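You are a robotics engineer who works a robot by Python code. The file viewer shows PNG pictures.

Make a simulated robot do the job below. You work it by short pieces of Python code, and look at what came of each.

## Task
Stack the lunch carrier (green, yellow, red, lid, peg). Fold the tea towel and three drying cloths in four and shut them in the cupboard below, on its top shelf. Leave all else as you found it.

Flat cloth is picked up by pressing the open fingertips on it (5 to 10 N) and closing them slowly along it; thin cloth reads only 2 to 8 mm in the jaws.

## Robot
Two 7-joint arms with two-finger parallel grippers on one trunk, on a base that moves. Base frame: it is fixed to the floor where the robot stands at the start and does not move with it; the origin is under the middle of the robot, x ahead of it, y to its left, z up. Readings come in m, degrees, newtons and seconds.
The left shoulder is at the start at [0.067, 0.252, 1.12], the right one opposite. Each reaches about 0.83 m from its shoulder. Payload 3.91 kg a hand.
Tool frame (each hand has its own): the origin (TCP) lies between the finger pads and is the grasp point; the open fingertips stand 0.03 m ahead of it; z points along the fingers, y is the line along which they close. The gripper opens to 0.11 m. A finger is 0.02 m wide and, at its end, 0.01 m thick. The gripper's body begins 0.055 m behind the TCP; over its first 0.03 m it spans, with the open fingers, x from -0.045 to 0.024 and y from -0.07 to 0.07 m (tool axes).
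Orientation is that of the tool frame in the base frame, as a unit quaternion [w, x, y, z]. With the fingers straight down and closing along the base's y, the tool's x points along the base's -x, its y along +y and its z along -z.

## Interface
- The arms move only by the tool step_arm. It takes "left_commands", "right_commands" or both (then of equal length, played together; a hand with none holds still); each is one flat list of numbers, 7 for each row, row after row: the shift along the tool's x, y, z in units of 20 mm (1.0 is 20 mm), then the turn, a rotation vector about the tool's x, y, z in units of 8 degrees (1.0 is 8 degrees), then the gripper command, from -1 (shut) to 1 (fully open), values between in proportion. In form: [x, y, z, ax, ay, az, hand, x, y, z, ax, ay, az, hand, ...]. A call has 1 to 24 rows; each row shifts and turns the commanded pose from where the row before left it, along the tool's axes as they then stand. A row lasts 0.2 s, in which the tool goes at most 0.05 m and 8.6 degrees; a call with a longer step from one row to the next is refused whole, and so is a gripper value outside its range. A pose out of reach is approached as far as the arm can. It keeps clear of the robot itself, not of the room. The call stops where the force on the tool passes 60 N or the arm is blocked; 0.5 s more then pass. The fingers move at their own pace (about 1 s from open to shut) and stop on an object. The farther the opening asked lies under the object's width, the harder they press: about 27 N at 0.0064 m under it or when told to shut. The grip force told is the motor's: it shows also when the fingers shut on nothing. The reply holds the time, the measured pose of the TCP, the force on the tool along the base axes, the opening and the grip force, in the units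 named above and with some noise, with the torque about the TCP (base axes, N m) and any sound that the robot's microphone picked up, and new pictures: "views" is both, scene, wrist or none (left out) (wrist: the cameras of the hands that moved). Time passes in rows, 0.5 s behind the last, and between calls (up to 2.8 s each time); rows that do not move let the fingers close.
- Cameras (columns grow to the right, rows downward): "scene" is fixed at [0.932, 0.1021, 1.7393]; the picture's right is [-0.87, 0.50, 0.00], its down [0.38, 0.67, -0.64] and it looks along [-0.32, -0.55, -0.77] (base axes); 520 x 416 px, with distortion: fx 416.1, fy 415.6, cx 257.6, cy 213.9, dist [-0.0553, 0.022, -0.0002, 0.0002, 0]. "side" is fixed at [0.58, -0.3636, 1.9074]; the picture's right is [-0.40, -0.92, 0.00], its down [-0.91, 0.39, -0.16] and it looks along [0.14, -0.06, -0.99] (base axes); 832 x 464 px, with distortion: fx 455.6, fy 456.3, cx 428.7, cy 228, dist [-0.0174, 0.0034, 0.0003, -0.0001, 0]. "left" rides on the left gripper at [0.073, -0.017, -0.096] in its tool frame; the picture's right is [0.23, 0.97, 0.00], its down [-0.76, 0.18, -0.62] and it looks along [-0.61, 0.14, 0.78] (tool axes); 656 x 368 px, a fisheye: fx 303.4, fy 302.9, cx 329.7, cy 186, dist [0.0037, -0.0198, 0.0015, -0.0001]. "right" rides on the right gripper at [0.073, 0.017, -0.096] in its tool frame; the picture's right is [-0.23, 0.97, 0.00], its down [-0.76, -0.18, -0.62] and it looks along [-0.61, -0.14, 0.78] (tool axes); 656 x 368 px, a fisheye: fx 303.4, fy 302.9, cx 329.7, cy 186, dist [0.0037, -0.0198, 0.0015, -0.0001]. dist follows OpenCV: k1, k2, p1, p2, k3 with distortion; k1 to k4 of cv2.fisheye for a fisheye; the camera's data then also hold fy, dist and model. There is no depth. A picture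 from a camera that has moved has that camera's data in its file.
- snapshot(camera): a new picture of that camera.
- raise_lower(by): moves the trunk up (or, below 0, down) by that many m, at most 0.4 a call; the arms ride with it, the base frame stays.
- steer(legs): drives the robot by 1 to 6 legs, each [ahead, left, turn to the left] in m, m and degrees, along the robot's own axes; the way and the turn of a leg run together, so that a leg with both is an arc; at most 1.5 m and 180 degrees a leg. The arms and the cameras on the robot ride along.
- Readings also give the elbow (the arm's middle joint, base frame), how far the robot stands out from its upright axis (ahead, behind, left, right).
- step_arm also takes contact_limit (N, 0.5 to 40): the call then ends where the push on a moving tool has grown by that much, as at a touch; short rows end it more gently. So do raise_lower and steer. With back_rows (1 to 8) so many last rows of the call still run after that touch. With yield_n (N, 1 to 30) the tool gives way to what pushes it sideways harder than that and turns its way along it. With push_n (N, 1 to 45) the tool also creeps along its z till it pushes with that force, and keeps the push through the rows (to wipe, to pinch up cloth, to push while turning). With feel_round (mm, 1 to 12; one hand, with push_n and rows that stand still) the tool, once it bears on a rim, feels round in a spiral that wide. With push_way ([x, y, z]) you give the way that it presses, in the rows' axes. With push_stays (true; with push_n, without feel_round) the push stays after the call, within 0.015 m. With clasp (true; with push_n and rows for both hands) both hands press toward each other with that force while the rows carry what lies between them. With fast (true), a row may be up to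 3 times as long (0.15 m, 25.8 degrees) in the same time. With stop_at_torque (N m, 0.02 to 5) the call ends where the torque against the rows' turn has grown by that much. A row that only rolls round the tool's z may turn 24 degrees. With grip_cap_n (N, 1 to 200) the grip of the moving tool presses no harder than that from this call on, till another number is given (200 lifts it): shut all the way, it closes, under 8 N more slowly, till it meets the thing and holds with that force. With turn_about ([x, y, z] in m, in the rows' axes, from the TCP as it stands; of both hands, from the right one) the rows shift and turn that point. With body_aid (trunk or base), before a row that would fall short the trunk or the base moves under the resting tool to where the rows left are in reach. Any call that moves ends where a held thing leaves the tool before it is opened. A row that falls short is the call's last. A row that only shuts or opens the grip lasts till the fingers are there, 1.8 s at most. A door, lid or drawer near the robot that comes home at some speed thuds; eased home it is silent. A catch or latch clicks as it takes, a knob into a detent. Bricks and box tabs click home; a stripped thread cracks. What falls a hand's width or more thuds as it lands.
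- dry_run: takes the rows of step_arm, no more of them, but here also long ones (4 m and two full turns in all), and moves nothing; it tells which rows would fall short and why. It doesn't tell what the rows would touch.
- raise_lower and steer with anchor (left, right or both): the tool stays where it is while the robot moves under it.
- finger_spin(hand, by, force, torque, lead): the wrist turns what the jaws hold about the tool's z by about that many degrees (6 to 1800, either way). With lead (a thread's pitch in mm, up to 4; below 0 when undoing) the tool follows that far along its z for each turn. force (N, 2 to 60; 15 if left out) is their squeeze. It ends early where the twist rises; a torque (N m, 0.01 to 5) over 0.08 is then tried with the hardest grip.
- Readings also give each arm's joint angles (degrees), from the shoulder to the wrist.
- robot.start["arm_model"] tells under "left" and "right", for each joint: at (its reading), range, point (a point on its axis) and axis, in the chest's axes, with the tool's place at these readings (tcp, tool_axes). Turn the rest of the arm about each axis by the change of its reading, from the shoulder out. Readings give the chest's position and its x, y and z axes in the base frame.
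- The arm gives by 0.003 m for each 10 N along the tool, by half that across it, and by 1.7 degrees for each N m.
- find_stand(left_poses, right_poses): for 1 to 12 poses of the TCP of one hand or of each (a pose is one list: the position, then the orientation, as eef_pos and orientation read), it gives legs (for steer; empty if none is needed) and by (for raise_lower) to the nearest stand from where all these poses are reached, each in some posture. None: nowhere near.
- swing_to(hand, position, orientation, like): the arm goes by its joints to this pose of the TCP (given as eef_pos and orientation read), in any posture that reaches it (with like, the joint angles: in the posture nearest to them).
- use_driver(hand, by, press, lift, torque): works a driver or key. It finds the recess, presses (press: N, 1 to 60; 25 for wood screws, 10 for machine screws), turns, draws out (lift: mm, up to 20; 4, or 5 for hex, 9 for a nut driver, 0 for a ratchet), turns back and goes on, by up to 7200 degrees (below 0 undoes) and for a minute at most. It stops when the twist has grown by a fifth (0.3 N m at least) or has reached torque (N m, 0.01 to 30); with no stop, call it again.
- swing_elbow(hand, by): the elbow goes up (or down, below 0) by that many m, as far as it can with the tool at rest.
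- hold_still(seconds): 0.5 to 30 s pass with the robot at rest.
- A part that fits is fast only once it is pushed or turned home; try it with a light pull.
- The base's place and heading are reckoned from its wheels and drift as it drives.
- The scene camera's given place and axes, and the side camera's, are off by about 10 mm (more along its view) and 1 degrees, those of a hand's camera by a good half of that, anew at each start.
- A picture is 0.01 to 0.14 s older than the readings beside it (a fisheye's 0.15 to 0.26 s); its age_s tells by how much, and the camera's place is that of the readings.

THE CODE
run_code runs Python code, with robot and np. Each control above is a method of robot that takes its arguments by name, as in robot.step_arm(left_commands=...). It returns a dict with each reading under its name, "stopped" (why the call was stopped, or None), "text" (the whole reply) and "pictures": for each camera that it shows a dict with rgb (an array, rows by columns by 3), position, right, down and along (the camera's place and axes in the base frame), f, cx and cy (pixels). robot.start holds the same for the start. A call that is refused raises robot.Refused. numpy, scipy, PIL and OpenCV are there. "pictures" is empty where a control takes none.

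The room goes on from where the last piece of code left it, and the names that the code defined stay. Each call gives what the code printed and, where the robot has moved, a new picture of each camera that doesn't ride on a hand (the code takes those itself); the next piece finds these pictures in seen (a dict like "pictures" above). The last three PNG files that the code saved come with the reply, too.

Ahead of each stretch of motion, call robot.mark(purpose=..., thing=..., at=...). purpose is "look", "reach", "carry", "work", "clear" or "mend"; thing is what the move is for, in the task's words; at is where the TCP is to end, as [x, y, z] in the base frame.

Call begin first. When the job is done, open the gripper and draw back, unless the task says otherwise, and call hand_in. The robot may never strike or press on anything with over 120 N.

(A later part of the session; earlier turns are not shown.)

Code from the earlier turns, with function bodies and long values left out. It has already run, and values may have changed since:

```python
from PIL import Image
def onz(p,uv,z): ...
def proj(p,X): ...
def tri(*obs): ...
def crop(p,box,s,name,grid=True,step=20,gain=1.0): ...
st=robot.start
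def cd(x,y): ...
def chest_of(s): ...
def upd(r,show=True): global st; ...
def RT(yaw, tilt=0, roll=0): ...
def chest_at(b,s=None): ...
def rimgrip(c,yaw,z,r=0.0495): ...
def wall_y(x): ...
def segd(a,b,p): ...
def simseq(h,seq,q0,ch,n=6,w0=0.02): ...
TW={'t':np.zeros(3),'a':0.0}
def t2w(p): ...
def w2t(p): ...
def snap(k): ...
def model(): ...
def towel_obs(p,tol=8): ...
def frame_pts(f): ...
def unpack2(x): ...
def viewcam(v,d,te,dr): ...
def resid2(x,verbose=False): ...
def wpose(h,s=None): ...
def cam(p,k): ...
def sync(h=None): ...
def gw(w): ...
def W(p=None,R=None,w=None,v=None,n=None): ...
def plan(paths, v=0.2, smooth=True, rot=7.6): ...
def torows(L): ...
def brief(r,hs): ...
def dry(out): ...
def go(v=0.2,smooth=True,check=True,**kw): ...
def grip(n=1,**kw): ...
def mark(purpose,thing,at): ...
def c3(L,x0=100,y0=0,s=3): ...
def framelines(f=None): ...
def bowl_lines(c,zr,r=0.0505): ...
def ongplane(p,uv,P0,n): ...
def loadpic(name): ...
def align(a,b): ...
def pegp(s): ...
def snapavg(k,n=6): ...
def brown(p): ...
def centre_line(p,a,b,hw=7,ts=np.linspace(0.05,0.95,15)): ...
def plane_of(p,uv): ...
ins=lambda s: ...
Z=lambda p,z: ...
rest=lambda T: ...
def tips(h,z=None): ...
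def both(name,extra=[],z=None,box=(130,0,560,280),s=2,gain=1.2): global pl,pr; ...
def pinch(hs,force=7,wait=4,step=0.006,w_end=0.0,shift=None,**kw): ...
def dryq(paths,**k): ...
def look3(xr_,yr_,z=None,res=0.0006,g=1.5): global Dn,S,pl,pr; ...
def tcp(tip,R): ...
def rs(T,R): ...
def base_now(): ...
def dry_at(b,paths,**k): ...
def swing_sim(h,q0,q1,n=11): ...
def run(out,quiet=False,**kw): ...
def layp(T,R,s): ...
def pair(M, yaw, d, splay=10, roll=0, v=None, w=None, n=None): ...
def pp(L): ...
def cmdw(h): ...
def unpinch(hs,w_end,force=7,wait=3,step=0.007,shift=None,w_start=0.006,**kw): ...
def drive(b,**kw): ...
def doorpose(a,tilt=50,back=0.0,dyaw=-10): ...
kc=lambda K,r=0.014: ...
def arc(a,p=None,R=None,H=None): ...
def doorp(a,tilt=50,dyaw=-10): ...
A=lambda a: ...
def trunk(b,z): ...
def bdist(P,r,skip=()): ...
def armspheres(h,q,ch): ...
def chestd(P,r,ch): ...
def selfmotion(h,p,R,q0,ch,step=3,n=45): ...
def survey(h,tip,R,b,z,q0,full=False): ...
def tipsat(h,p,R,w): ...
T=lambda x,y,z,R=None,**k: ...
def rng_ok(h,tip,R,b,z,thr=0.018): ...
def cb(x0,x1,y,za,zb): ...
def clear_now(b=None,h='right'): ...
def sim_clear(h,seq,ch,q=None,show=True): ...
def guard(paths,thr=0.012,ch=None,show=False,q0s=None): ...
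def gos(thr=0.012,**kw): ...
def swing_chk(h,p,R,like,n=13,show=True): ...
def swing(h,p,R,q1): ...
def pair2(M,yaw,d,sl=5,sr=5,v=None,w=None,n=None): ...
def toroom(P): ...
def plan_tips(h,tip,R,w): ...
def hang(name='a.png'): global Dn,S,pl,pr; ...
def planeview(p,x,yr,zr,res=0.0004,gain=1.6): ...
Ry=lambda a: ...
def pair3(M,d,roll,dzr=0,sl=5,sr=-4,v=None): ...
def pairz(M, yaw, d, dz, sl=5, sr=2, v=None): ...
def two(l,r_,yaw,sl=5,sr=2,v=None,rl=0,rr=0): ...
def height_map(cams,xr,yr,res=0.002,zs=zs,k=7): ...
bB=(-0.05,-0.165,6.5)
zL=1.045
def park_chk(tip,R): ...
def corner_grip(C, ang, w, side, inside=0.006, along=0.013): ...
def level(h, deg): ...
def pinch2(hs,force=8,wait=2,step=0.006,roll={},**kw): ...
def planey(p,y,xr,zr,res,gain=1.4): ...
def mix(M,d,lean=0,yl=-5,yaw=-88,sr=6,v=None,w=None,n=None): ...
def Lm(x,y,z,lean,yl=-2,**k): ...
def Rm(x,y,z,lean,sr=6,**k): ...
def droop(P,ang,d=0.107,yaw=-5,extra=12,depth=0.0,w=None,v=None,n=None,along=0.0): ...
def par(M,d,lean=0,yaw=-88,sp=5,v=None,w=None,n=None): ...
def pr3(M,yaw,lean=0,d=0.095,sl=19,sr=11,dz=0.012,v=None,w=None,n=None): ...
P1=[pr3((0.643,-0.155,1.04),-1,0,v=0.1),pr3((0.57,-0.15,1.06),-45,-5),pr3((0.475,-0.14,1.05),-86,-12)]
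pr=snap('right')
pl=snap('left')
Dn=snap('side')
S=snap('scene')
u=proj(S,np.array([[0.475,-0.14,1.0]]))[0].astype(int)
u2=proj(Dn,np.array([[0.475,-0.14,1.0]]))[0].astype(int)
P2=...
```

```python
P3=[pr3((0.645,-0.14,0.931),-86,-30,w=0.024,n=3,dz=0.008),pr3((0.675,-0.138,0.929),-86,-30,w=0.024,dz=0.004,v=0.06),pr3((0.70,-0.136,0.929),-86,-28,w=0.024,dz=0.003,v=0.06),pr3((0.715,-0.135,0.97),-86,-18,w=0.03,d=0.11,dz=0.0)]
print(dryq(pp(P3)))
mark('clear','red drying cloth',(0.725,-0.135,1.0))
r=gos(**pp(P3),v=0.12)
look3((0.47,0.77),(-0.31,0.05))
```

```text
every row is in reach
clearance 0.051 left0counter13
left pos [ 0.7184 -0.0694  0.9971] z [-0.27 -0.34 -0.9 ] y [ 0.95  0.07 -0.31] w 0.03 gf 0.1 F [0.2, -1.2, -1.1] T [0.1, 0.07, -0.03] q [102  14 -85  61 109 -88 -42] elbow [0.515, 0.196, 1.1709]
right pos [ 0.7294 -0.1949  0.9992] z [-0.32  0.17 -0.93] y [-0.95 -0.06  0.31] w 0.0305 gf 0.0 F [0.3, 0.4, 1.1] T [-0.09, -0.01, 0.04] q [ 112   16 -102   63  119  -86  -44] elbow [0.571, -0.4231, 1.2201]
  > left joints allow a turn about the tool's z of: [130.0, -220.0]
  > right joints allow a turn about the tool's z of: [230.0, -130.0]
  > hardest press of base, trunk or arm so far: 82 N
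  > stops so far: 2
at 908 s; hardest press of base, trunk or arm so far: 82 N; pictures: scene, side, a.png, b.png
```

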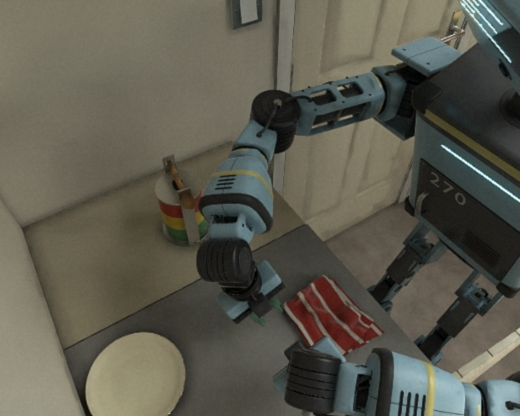

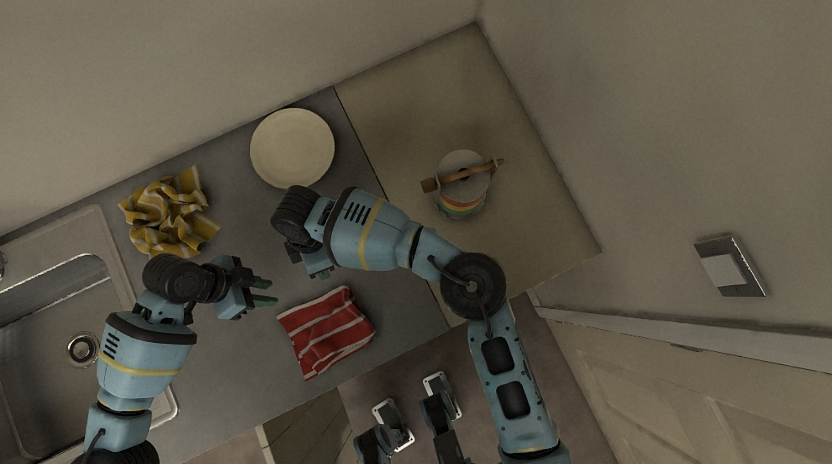

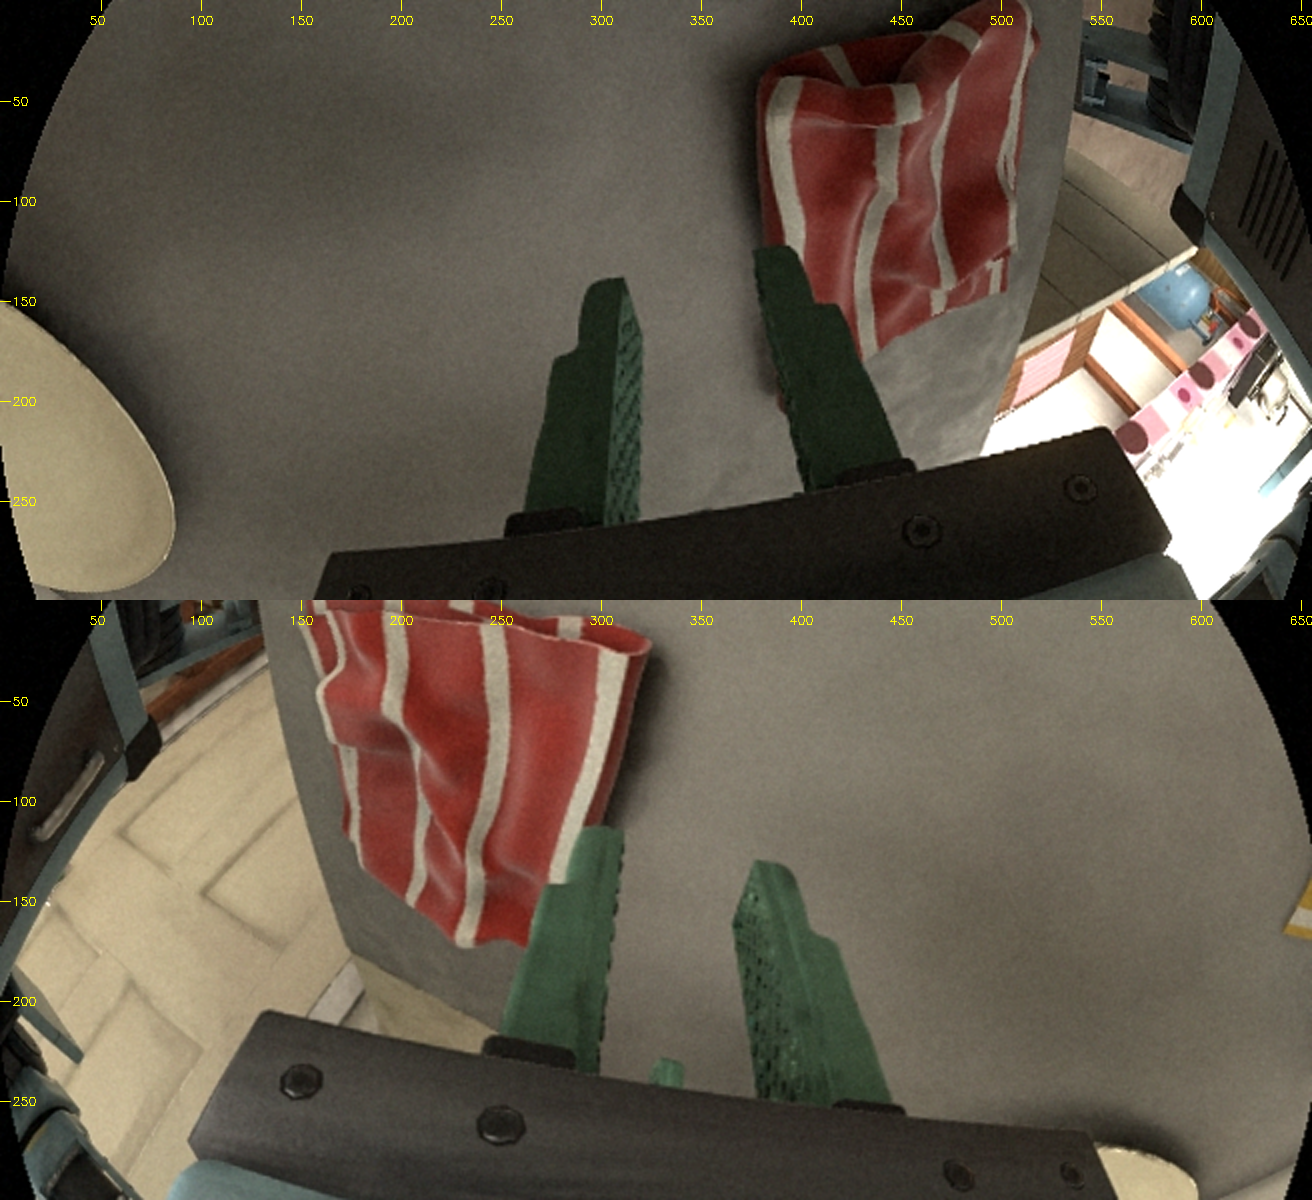

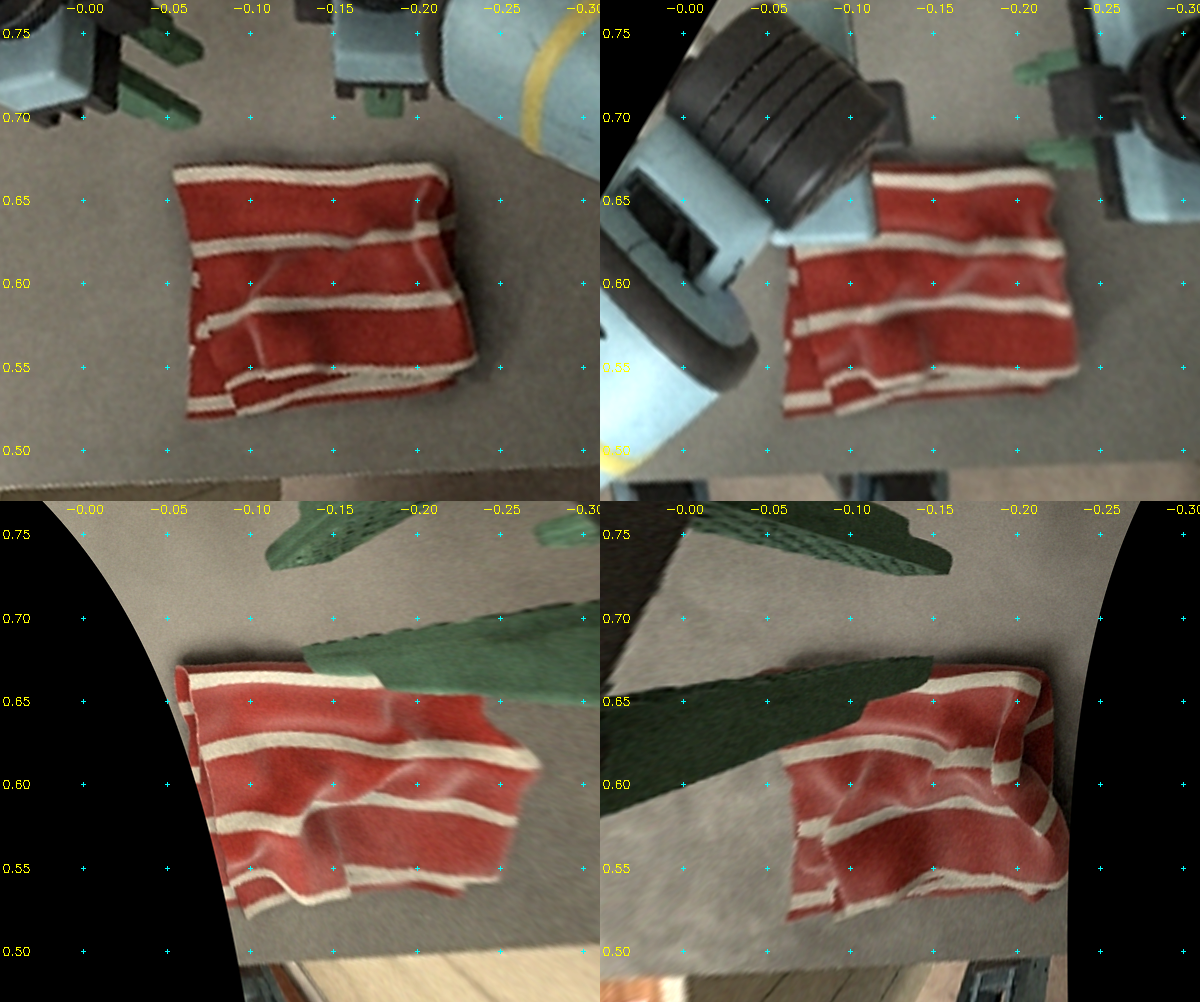

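```python
RG=RT(1.5,42)
PL=[T(0.69,0.02,1.07,RT(-80,24)),T(0.63,0.11,1.15,RT(-76,28)),T(0.62,0.13,1.17,RT(-75,28))]
PR=[T(0.66,-0.185,1.0,RT(60,14),w=0.05),T(0.585,-0.146,0.965,RT(8,40),w=0.074),T(0.598,-0.143,0.935,RG,w=0.074,v=0.08)]
print(dryq(dict(left=PL,right=PR)))
print(guard(dict(left=PL,right=PR),-1,show=True))
```

```text
every row is in reach
   left 0 [0.688 0.032 1.097] min 0.141 counter13 [110  38 -81  93 103 -79 -30] elbow [0.46 0.32 1.22] err 0.000
   left 1 [0.627 0.124 1.176] min 0.241 counter12 [115  56 -74 103 113 -85 -30] elbow [0.38 0.39 1.24] err 0.000
   left 2 [0.616 0.144 1.196] min 0.248 door0 [117  58 -73 103 115 -88 -30] elbow [0.36 0.4  1.24] err 0.000
   right 0 [ 0.656 -0.191  1.029] min 0.102 peg7 [ 129   31 -114  108   99  -59   18] elbow [ 0.54 -0.51  1.3 ] err 0.000
   right 1 [ 0.566 -0.149  0.988] min 0.089 counter12 [ 118   16 -113  133   46  -88  121] elbow [ 0.57 -0.42  1.25] err 0.000
   right 2 [ 0.578 -0.144  0.957] min 0.052 counter12 [ 114   12 -116  127   43  -91  127] elbow [ 0.57 -0.4   1.22] err 0.000
(np.float64(0.05179630076520588), 'right2counter12')
at 908 s; hardest press of base, trunk or arm so far: 82 N; pictures: scene, side
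```

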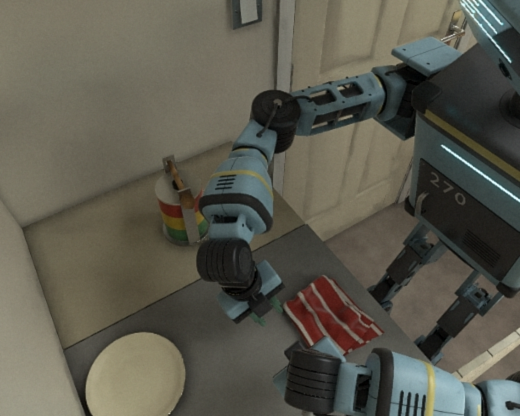

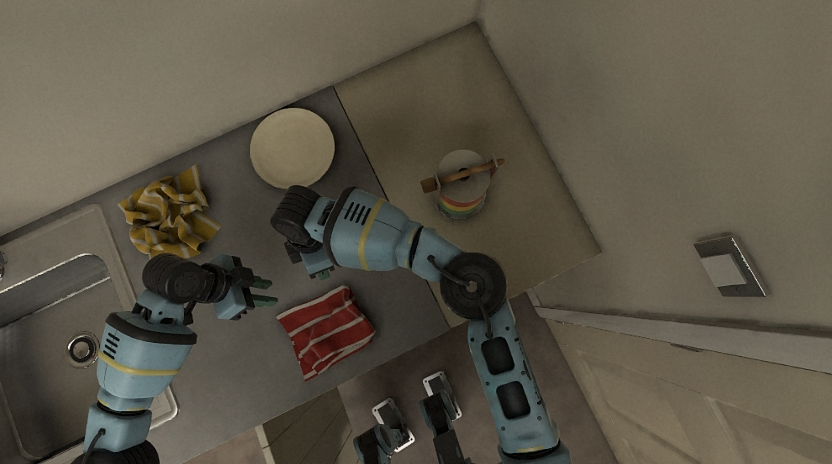

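```python
PR[-1]=T(0.599,-0.143,0.927,RG,w=0.074,v=0.08)
mark('reach','red drying cloth',tcp((0.599,-0.143,0.927),RG))
r=gos(left=PL,right=PR,v=0.2)
look3((0.47,0.77),(-0.31,0.05))
```

```text
clearance 0.044 right2counter12
left pos [0.6174 0.1435 1.1974] z [ 0.12 -0.45 -0.88] y [ 0.97  0.26 -0.  ] w 0.03 gf 0.1 F [0.2, -1.3, -0.5] T [0.14, 0.02, 0.04] q [116  60 -72 103 115 -90 -32] elbow [0.354, 0.4038, 1.239]
right pos [ 0.5795 -0.1441  0.9498] z [ 0.67  0.02 -0.75] y [-0.03  1.    0.  ] w 0.0745 gf 0.1 F [-1.8, -1.6, -3.0] T [0.19, -0.44, 0.17] q [ 116    7 -118  124   45  -88  130] elbow [0.5709, -0.3741, 1.2351]
  > left joints allow a turn about the tool's z of: [140.0, -210.0]
  > right joints allow a turn about the tool's z of: [130.0, -110.0]
  > hardest press of base, trunk or arm so far: 82 N
  > stops so far: 2
at 912 s; hardest press of base, trunk or arm so far: 82 N; pictures: scene, side, a.png, b.png
```

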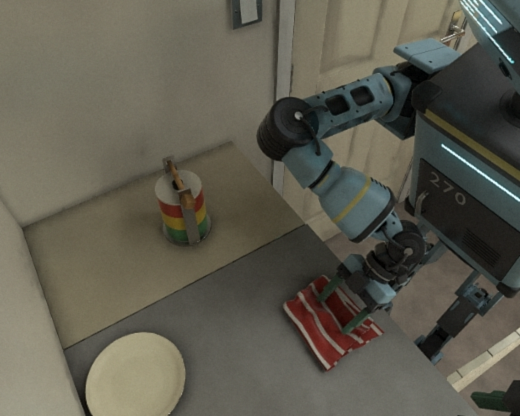

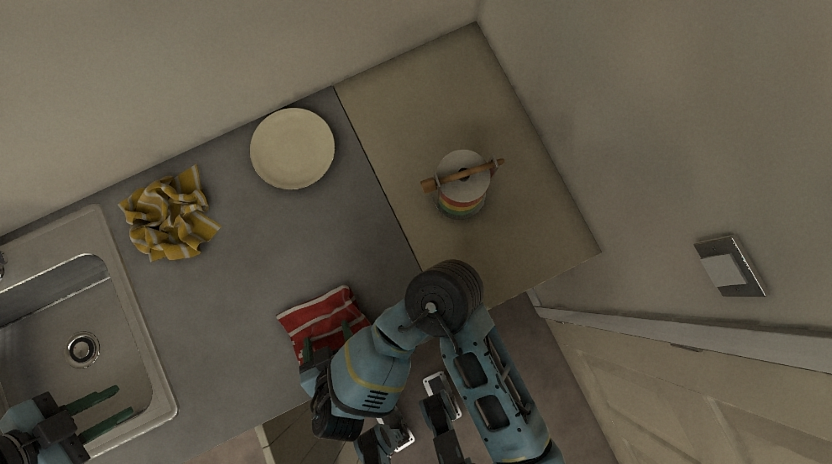

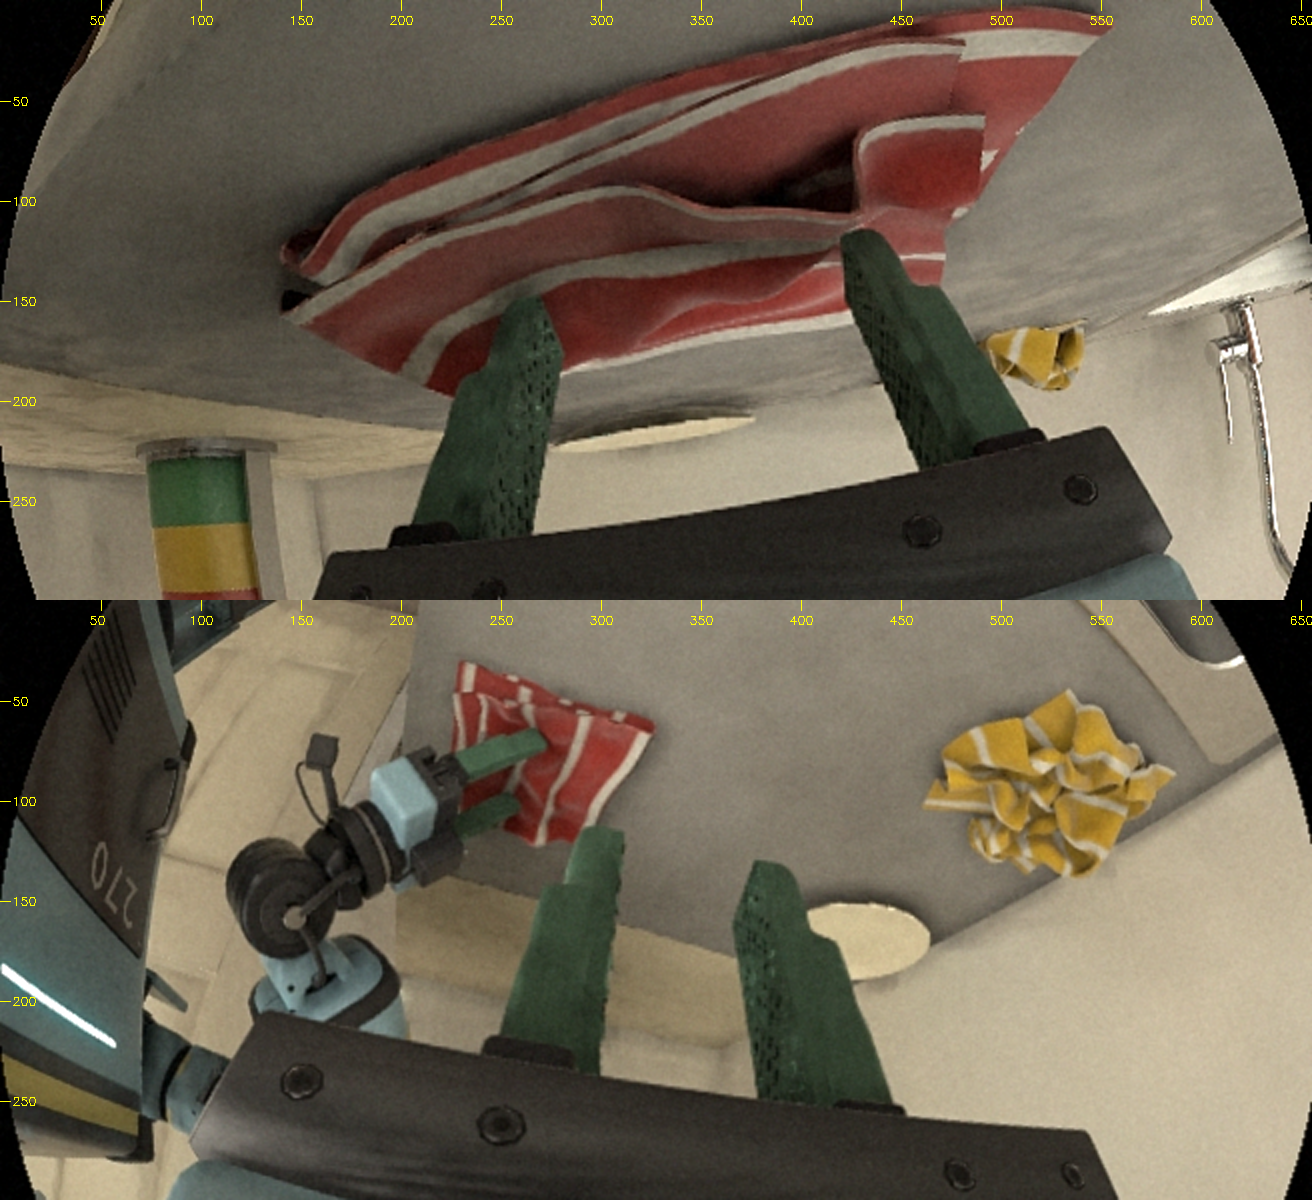

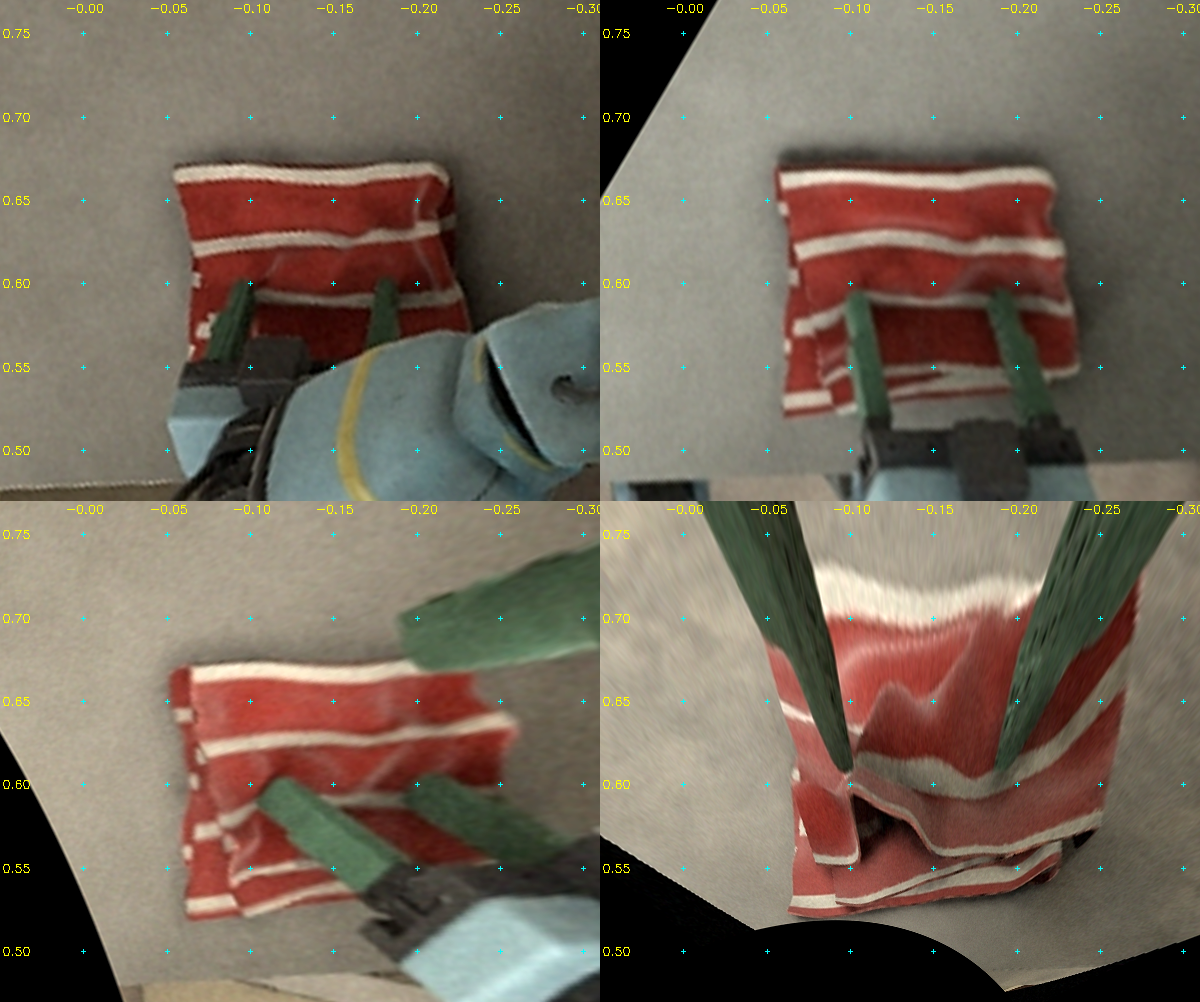

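```python
r=pinch(['right'],7,step=0.008,wait=4,push_way=list(map(float,RG.T@[0,0,-1.])))
mark('carry','red drying cloth',tcp((0.648,-0.195,0.544),RT(4,44)))
p,R=wpose('right'); tip=p+0.03*R[:,2]; print(tip)
r=gos(right=[T(tip[0],tip[1],tip[2]+0.002,RG,n=2),T(0.597,-0.143,0.96,RG,v=0.06),T(0.585,-0.143,1.025,RG)],v=0.12)
look3((0.47,0.77),(-0.31,0.05))
```

```text
right pos [ 0.5792 -0.1424  0.9446] z [ 0.67  0.02 -0.74] y [-0.02  1.    0.  ] w 0.007 gf 22.8 F [-1.0, 0.2, 6.8] T [0.26, -0.53, 0.17] q [ 115    7 -118  124   44  -89  130] elbow [0.5719, -0.371, 1.228]
  > left_mean force: [0.13, -1.19, -0.39]
  > right_mean force: [-1.35, -0.32, 6.11]
  > right joints allow a turn about the tool's z of: [130.0, -110.0]
  > hardest press of base, trunk or arm so far: 82 N
  > stops so far: 2
[ 0.5994 -0.1419  0.9224]
clearance 0.042 right0counter12
right pos [ 0.5661 -0.1447  1.0475] z [ 0.66  0.02 -0.75] y [-0.03  1.   -0.  ] w 0.0053 gf 17.6 F [-1.5, -1.9, -3.3] T [0.21, -0.41, 0.19] q [ 126   10 -106  130   60  -93  125] elbow [0.5612, -0.392, 1.296]
  > right joints allow a turn about the tool's z of: [60.0, -260.0]
  > hardest press of base, trunk or arm so far: 82 N
  > stops so far: 2
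at 919 s; hardest press of base, trunk or arm so far: 82 N; pictures: scene, side, a.png, b.png
```

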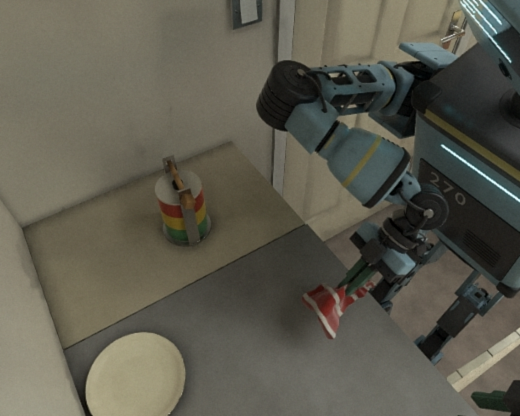

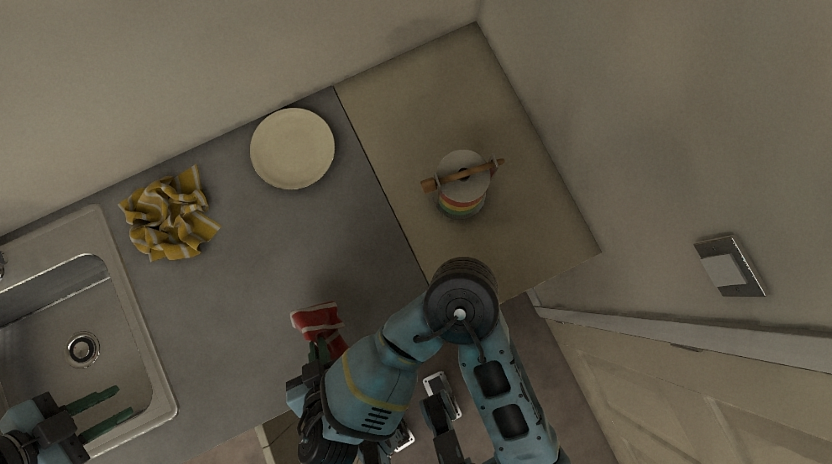

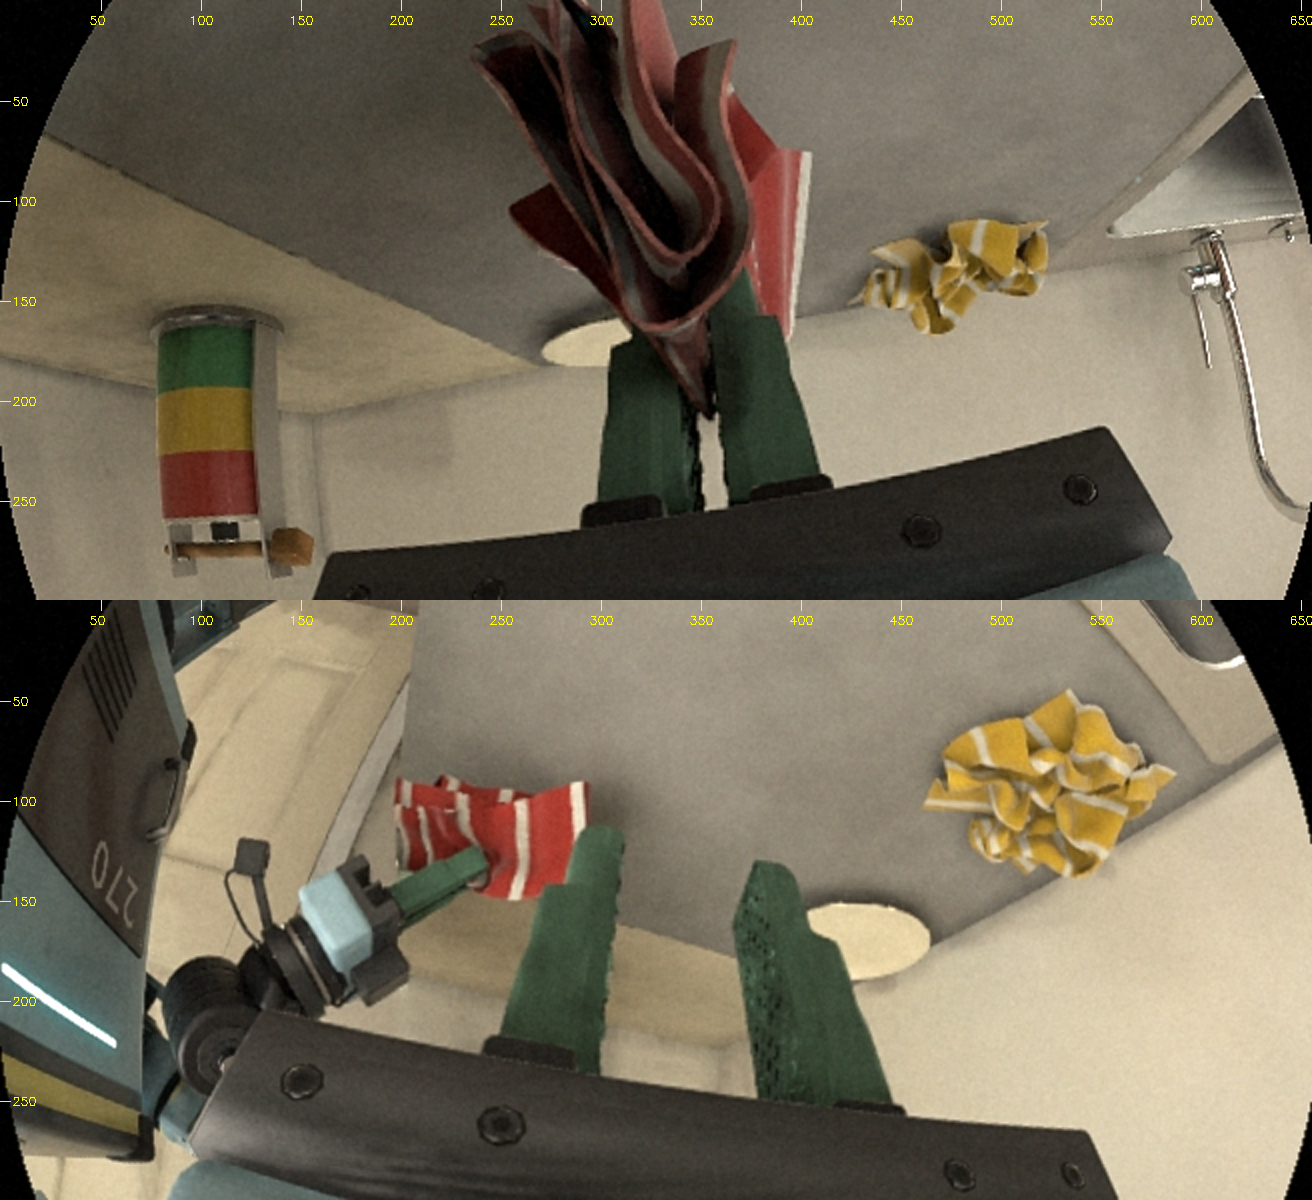

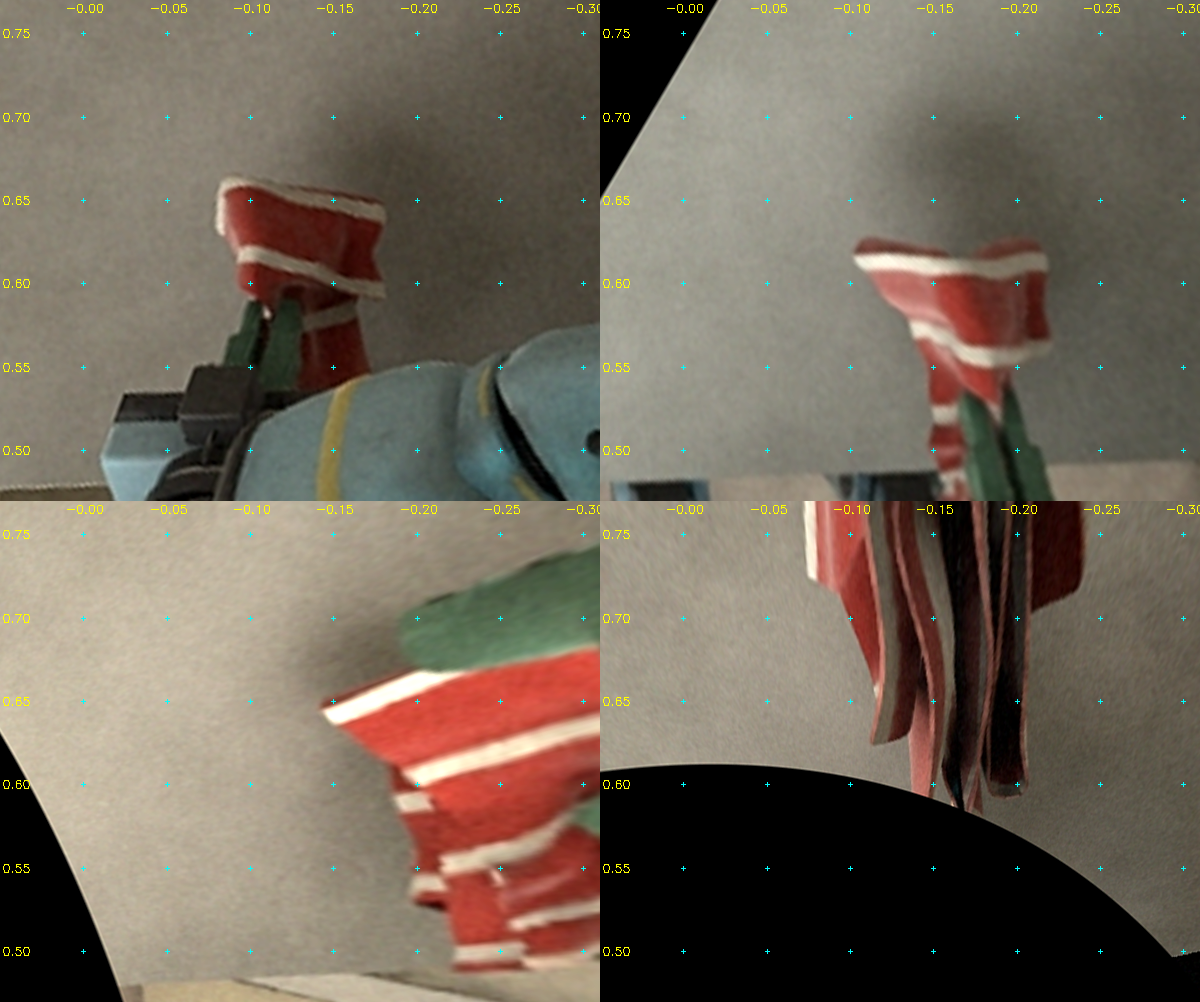

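```python
print(bB,base_now(),TW)
r=drive(bB); print('leant' in r['text'], r['stopped'], base_now())
P=[T(0.36,-0.13,0.99,RT(8,45)),T(0.365,-0.10,0.80,RT(14,45))]
print(dryq(dict(right=P)))
print(guard(dict(right=P),-1,show=True))
```

```text
(-0.05, -0.165, 6.5) [ 0.1757 -0.1587  5.2303] {'t': array([ 0.0039, -0.0177,  0.    ]), 'a': -0.1696837061130644}
stopped None base [-0.0498 -0.1648  5.7303]
  > hardest press of base, trunk or arm so far: 82 N
  > stops so far: 2
False None [-0.0498 -0.1648  5.7303]
every row is in reach
   right 0 [ 0.339 -0.133  1.011] min 0.214 counter14 [ 123   11 -114  132   47  -90  126] elbow [ 0.34 -0.4   1.27] err 0.000
   right 1 [ 0.344 -0.105  0.821] min 0.105 door13 [ 101    2 -132  111   22  -79  130] elbow [ 0.34 -0.35  1.14] err 0.000
(np.float64(0.10514874101911714), 'right1door13')
at 922 s; hardest press of base, trunk or arm so far: 82 N; pictures: scene, side
```

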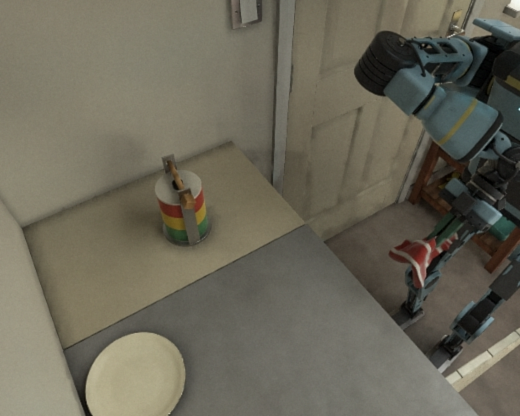

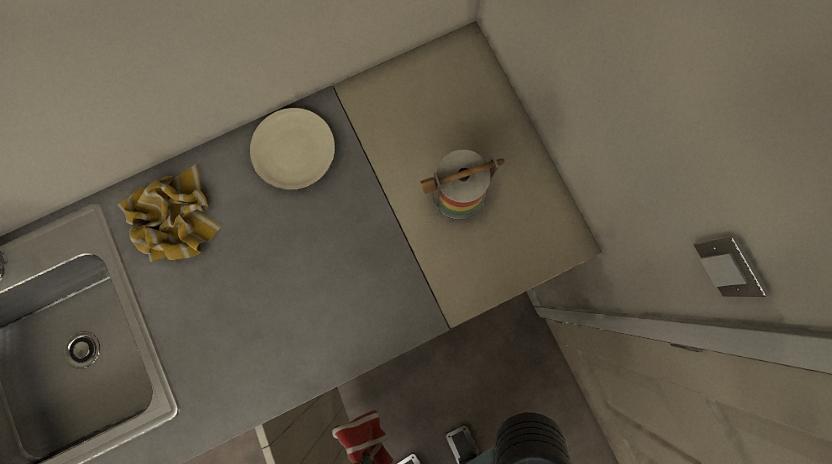

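```python
r=gos(right=P,v=0.2)
r=robot.raise_lower(by=float(zL-chest_of(st)[0][2])); upd(r,False); sync(); print('leant' in r['text'], r['stopped'], chest_of(st)[0]); brief(r,['right','left'])
pr=snap('right'); pl=snap('left')
Image.fromarray(np.vstack([crop(pr,(0,0,656,368),2,None,step=50,gain=1.5),crop(pl,(0,0,656,300),2,None,step=50,gain=1.2)])).save('a.png')
```

```text
clearance 0.105 right1door13
right pos [ 0.3434 -0.1051  0.8216] z [ 0.69  0.17 -0.7 ] y [-0.24  0.97 -0.  ] w 0.0052 gf 18.0 F [-1.8, -1.3, -3.1] T [0.19, -0.42, 0.08] q [  99    1 -129  109   22  -81  127] elbow [0.334, -0.3413, 1.1319]
  > right joints allow a turn about the tool's z of: [130.0, -70.0]
  > hardest press of base, trunk or arm so far: 82 N
  > stops so far: 2
False None [ 0.0106 -0.1406  1.044 ]
right pos [ 0.3449 -0.1053  0.6545] z [ 0.69  0.17 -0.7 ] y [-0.24  0.97 -0.  ] w 0.0053 gf 17.8 F [-1.8, -1.3, -3.4] T [0.19, -0.46, 0.06] q [ 58  13 -77 115 -16 -91  69] elbow [0.198, -0.422, 0.734]
left pos [0.3837 0.1447 1.0303] z [ 0.13 -0.45 -0.88] y [ 0.96  0.28 -0.  ] w 0.03 gf 0.1 F [0.1, -1.2, 0.4] T [0.18, 0.01, 0.06] q [ 104   54  -33  111  107 -107  -21] elbow [0.178, 0.391, 0.9872]
  > hardest press of base, trunk or arm so far: 82 N
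  > stops so far: 2
at 926 s; hardest press of base, trunk or arm so far: 82 N; pictures: scene, side, a.png
```

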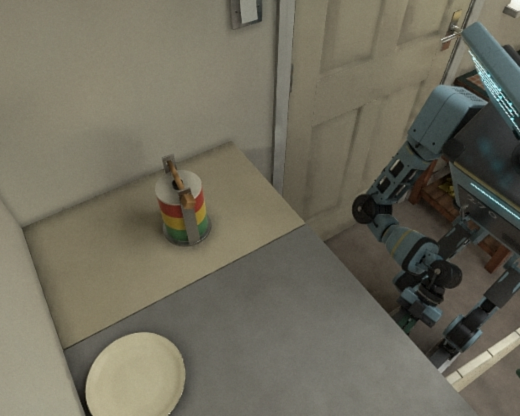

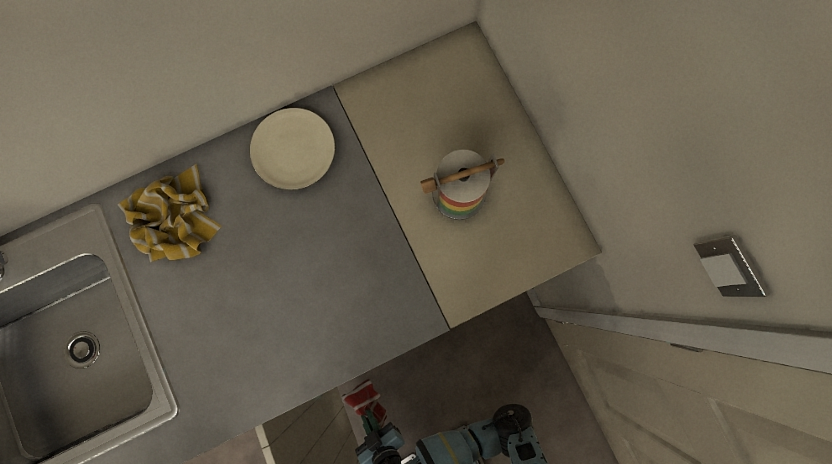

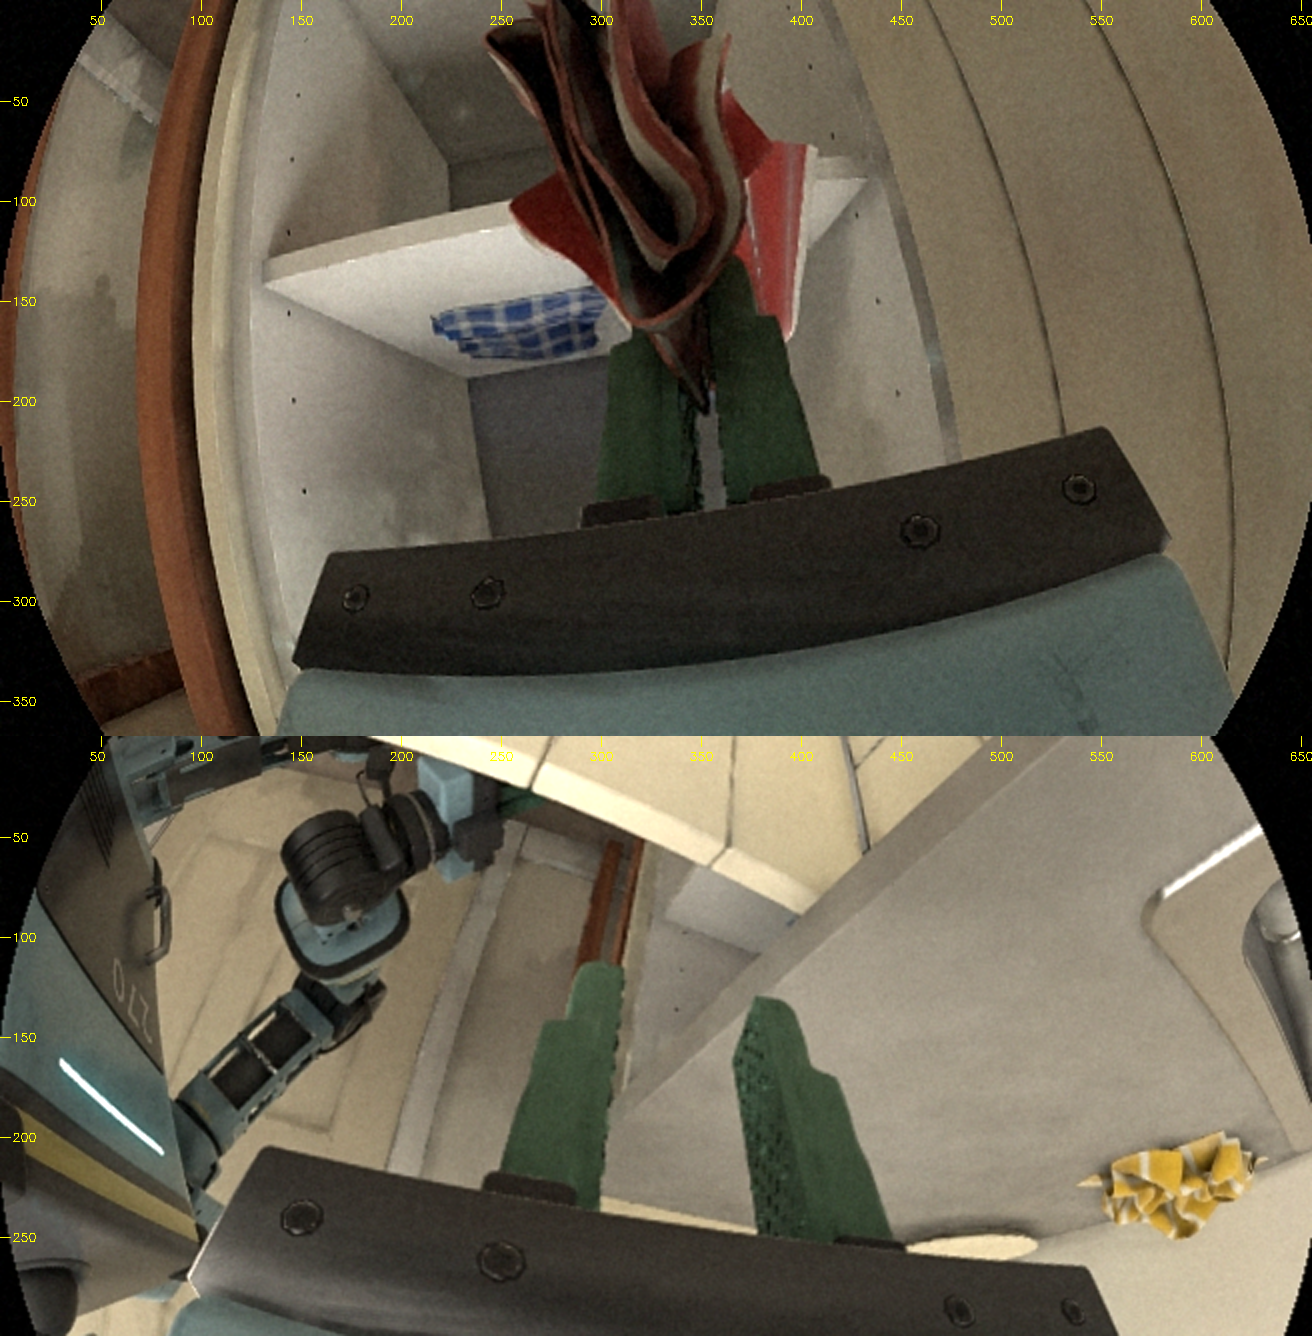

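```python
print(onz(pr,(132,143),0.523),onz(pr,(433,89),0.523),onz(pr,(216,158),0.525),onz(pr,(298,143),0.525))
PI=[T(0.48,-0.105,0.632,RT(12,46)),T(0.61,-0.11,0.626,RT(9,47)),T(0.645,-0.12,0.615,RT(7,47))]
PD=[T(0.648,-0.155,0.592,RT(5,46),v=0.08),T(0.648,-0.202,0.577,RT(4,44),v=0.08),T(0.648,-0.195,0.544,RT(4,44),v=0.06)]
print(dryq(dict(right=PI+PD))); print(guard(dict(right=PI+PD),-1,show=True))
```

```text
[ 0.5811 -0.3479  0.523 ] [0.5592 0.0642 0.523 ] [ 0.7339 -0.2655  0.525 ] [ 0.7272 -0.117   0.525 ]
every row is in reach
   right 0 [ 0.459 -0.109  0.653] min 0.094 door13 [ 66  16 -69 103  -6 -79  66] elbow [ 0.24 -0.43  0.76] err 0.000
   right 1 [ 0.588 -0.113  0.646] min 0.041 counter10 [ 76  10 -64  77   1 -64  62] elbow [ 0.29 -0.4   0.79] err 0.000
   right 2 [ 0.623 -0.123  0.635] min 0.040 counter8 [ 78   8 -63  67   2 -59  62] elbow [ 0.3  -0.38  0.8 ] err 0.000
   right 3 [ 0.627 -0.157  0.613] min 0.047 counter8 [ 77  10 -62  67   2 -57  62] elbow [ 0.29 -0.4   0.8 ] err 0.000
   right 4 [ 0.627 -0.203  0.599] min 0.042 rwall8 [ 75  16 -61  69   6 -55  61] elbow [ 0.29 -0.43  0.8 ] err 0.000
   right 5 [ 0.627 -0.196  0.566] min 0.045 rwall8 [ 75  12 -62  61   3 -50  62] elbow [ 0.28 -0.41  0.79] err 0.000
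(np.float64(0.04010538581493649), 'right2counter8')
at 927 s; hardest press of base, trunk or arm so far: 82 N; pictures: scene, side
```

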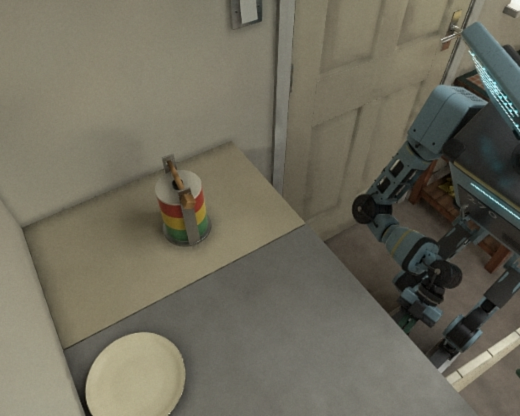

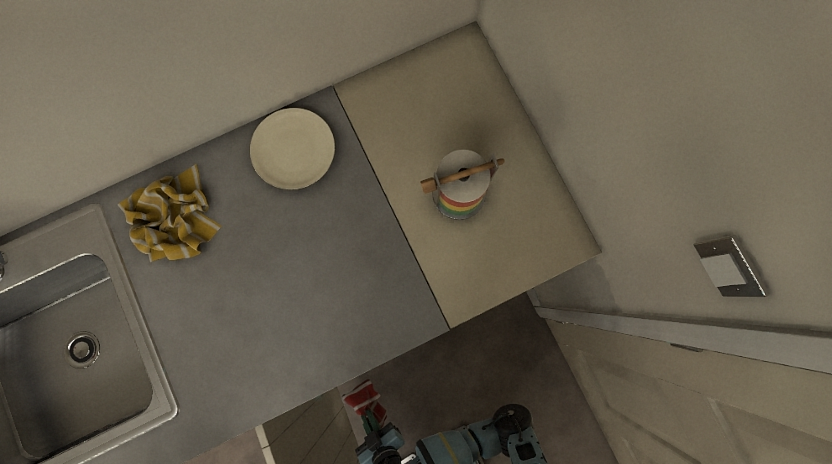

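```python
PI=[T(0.48,-0.105,0.632,RT(12,46)),T(0.61,-0.11,0.626,RT(9,47)),T(0.652,-0.125,0.615,RT(7,47)),T(0.654,-0.15,0.597,RT(5,46),v=0.08)]
mark('carry','red drying cloth',tcp((0.654,-0.2,0.544),RT(4,44)))
r=gos(right=PI,v=0.16)
pr=snapavg('right',2)
Image.fromarray(crop(pr,(60,0,600,260),2.4,None,step=50,gain=1.6)).save('a.png')
```

```text
clearance 0.037 right2counter8
right pos [ 0.632  -0.1513  0.616 ] z [ 0.71  0.06 -0.7 ] y [-0.09  1.   -0.  ] w 0.0053 gf 17.4 F [-1.5, -1.7, -3.4] T [0.2, -0.43, 0.18] q [ 78   6 -62  63   1 -57  62] elbow [0.295, -0.375, 0.8029]
  > right joints allow a turn about the tool's z of: [140.0, -290.0]
  > hardest press of base, trunk or arm so far: 82 N
  > stops so far: 2
at 930 s; hardest press of base, trunk or arm so far: 82 N; pictures: scene, side, a.png
```

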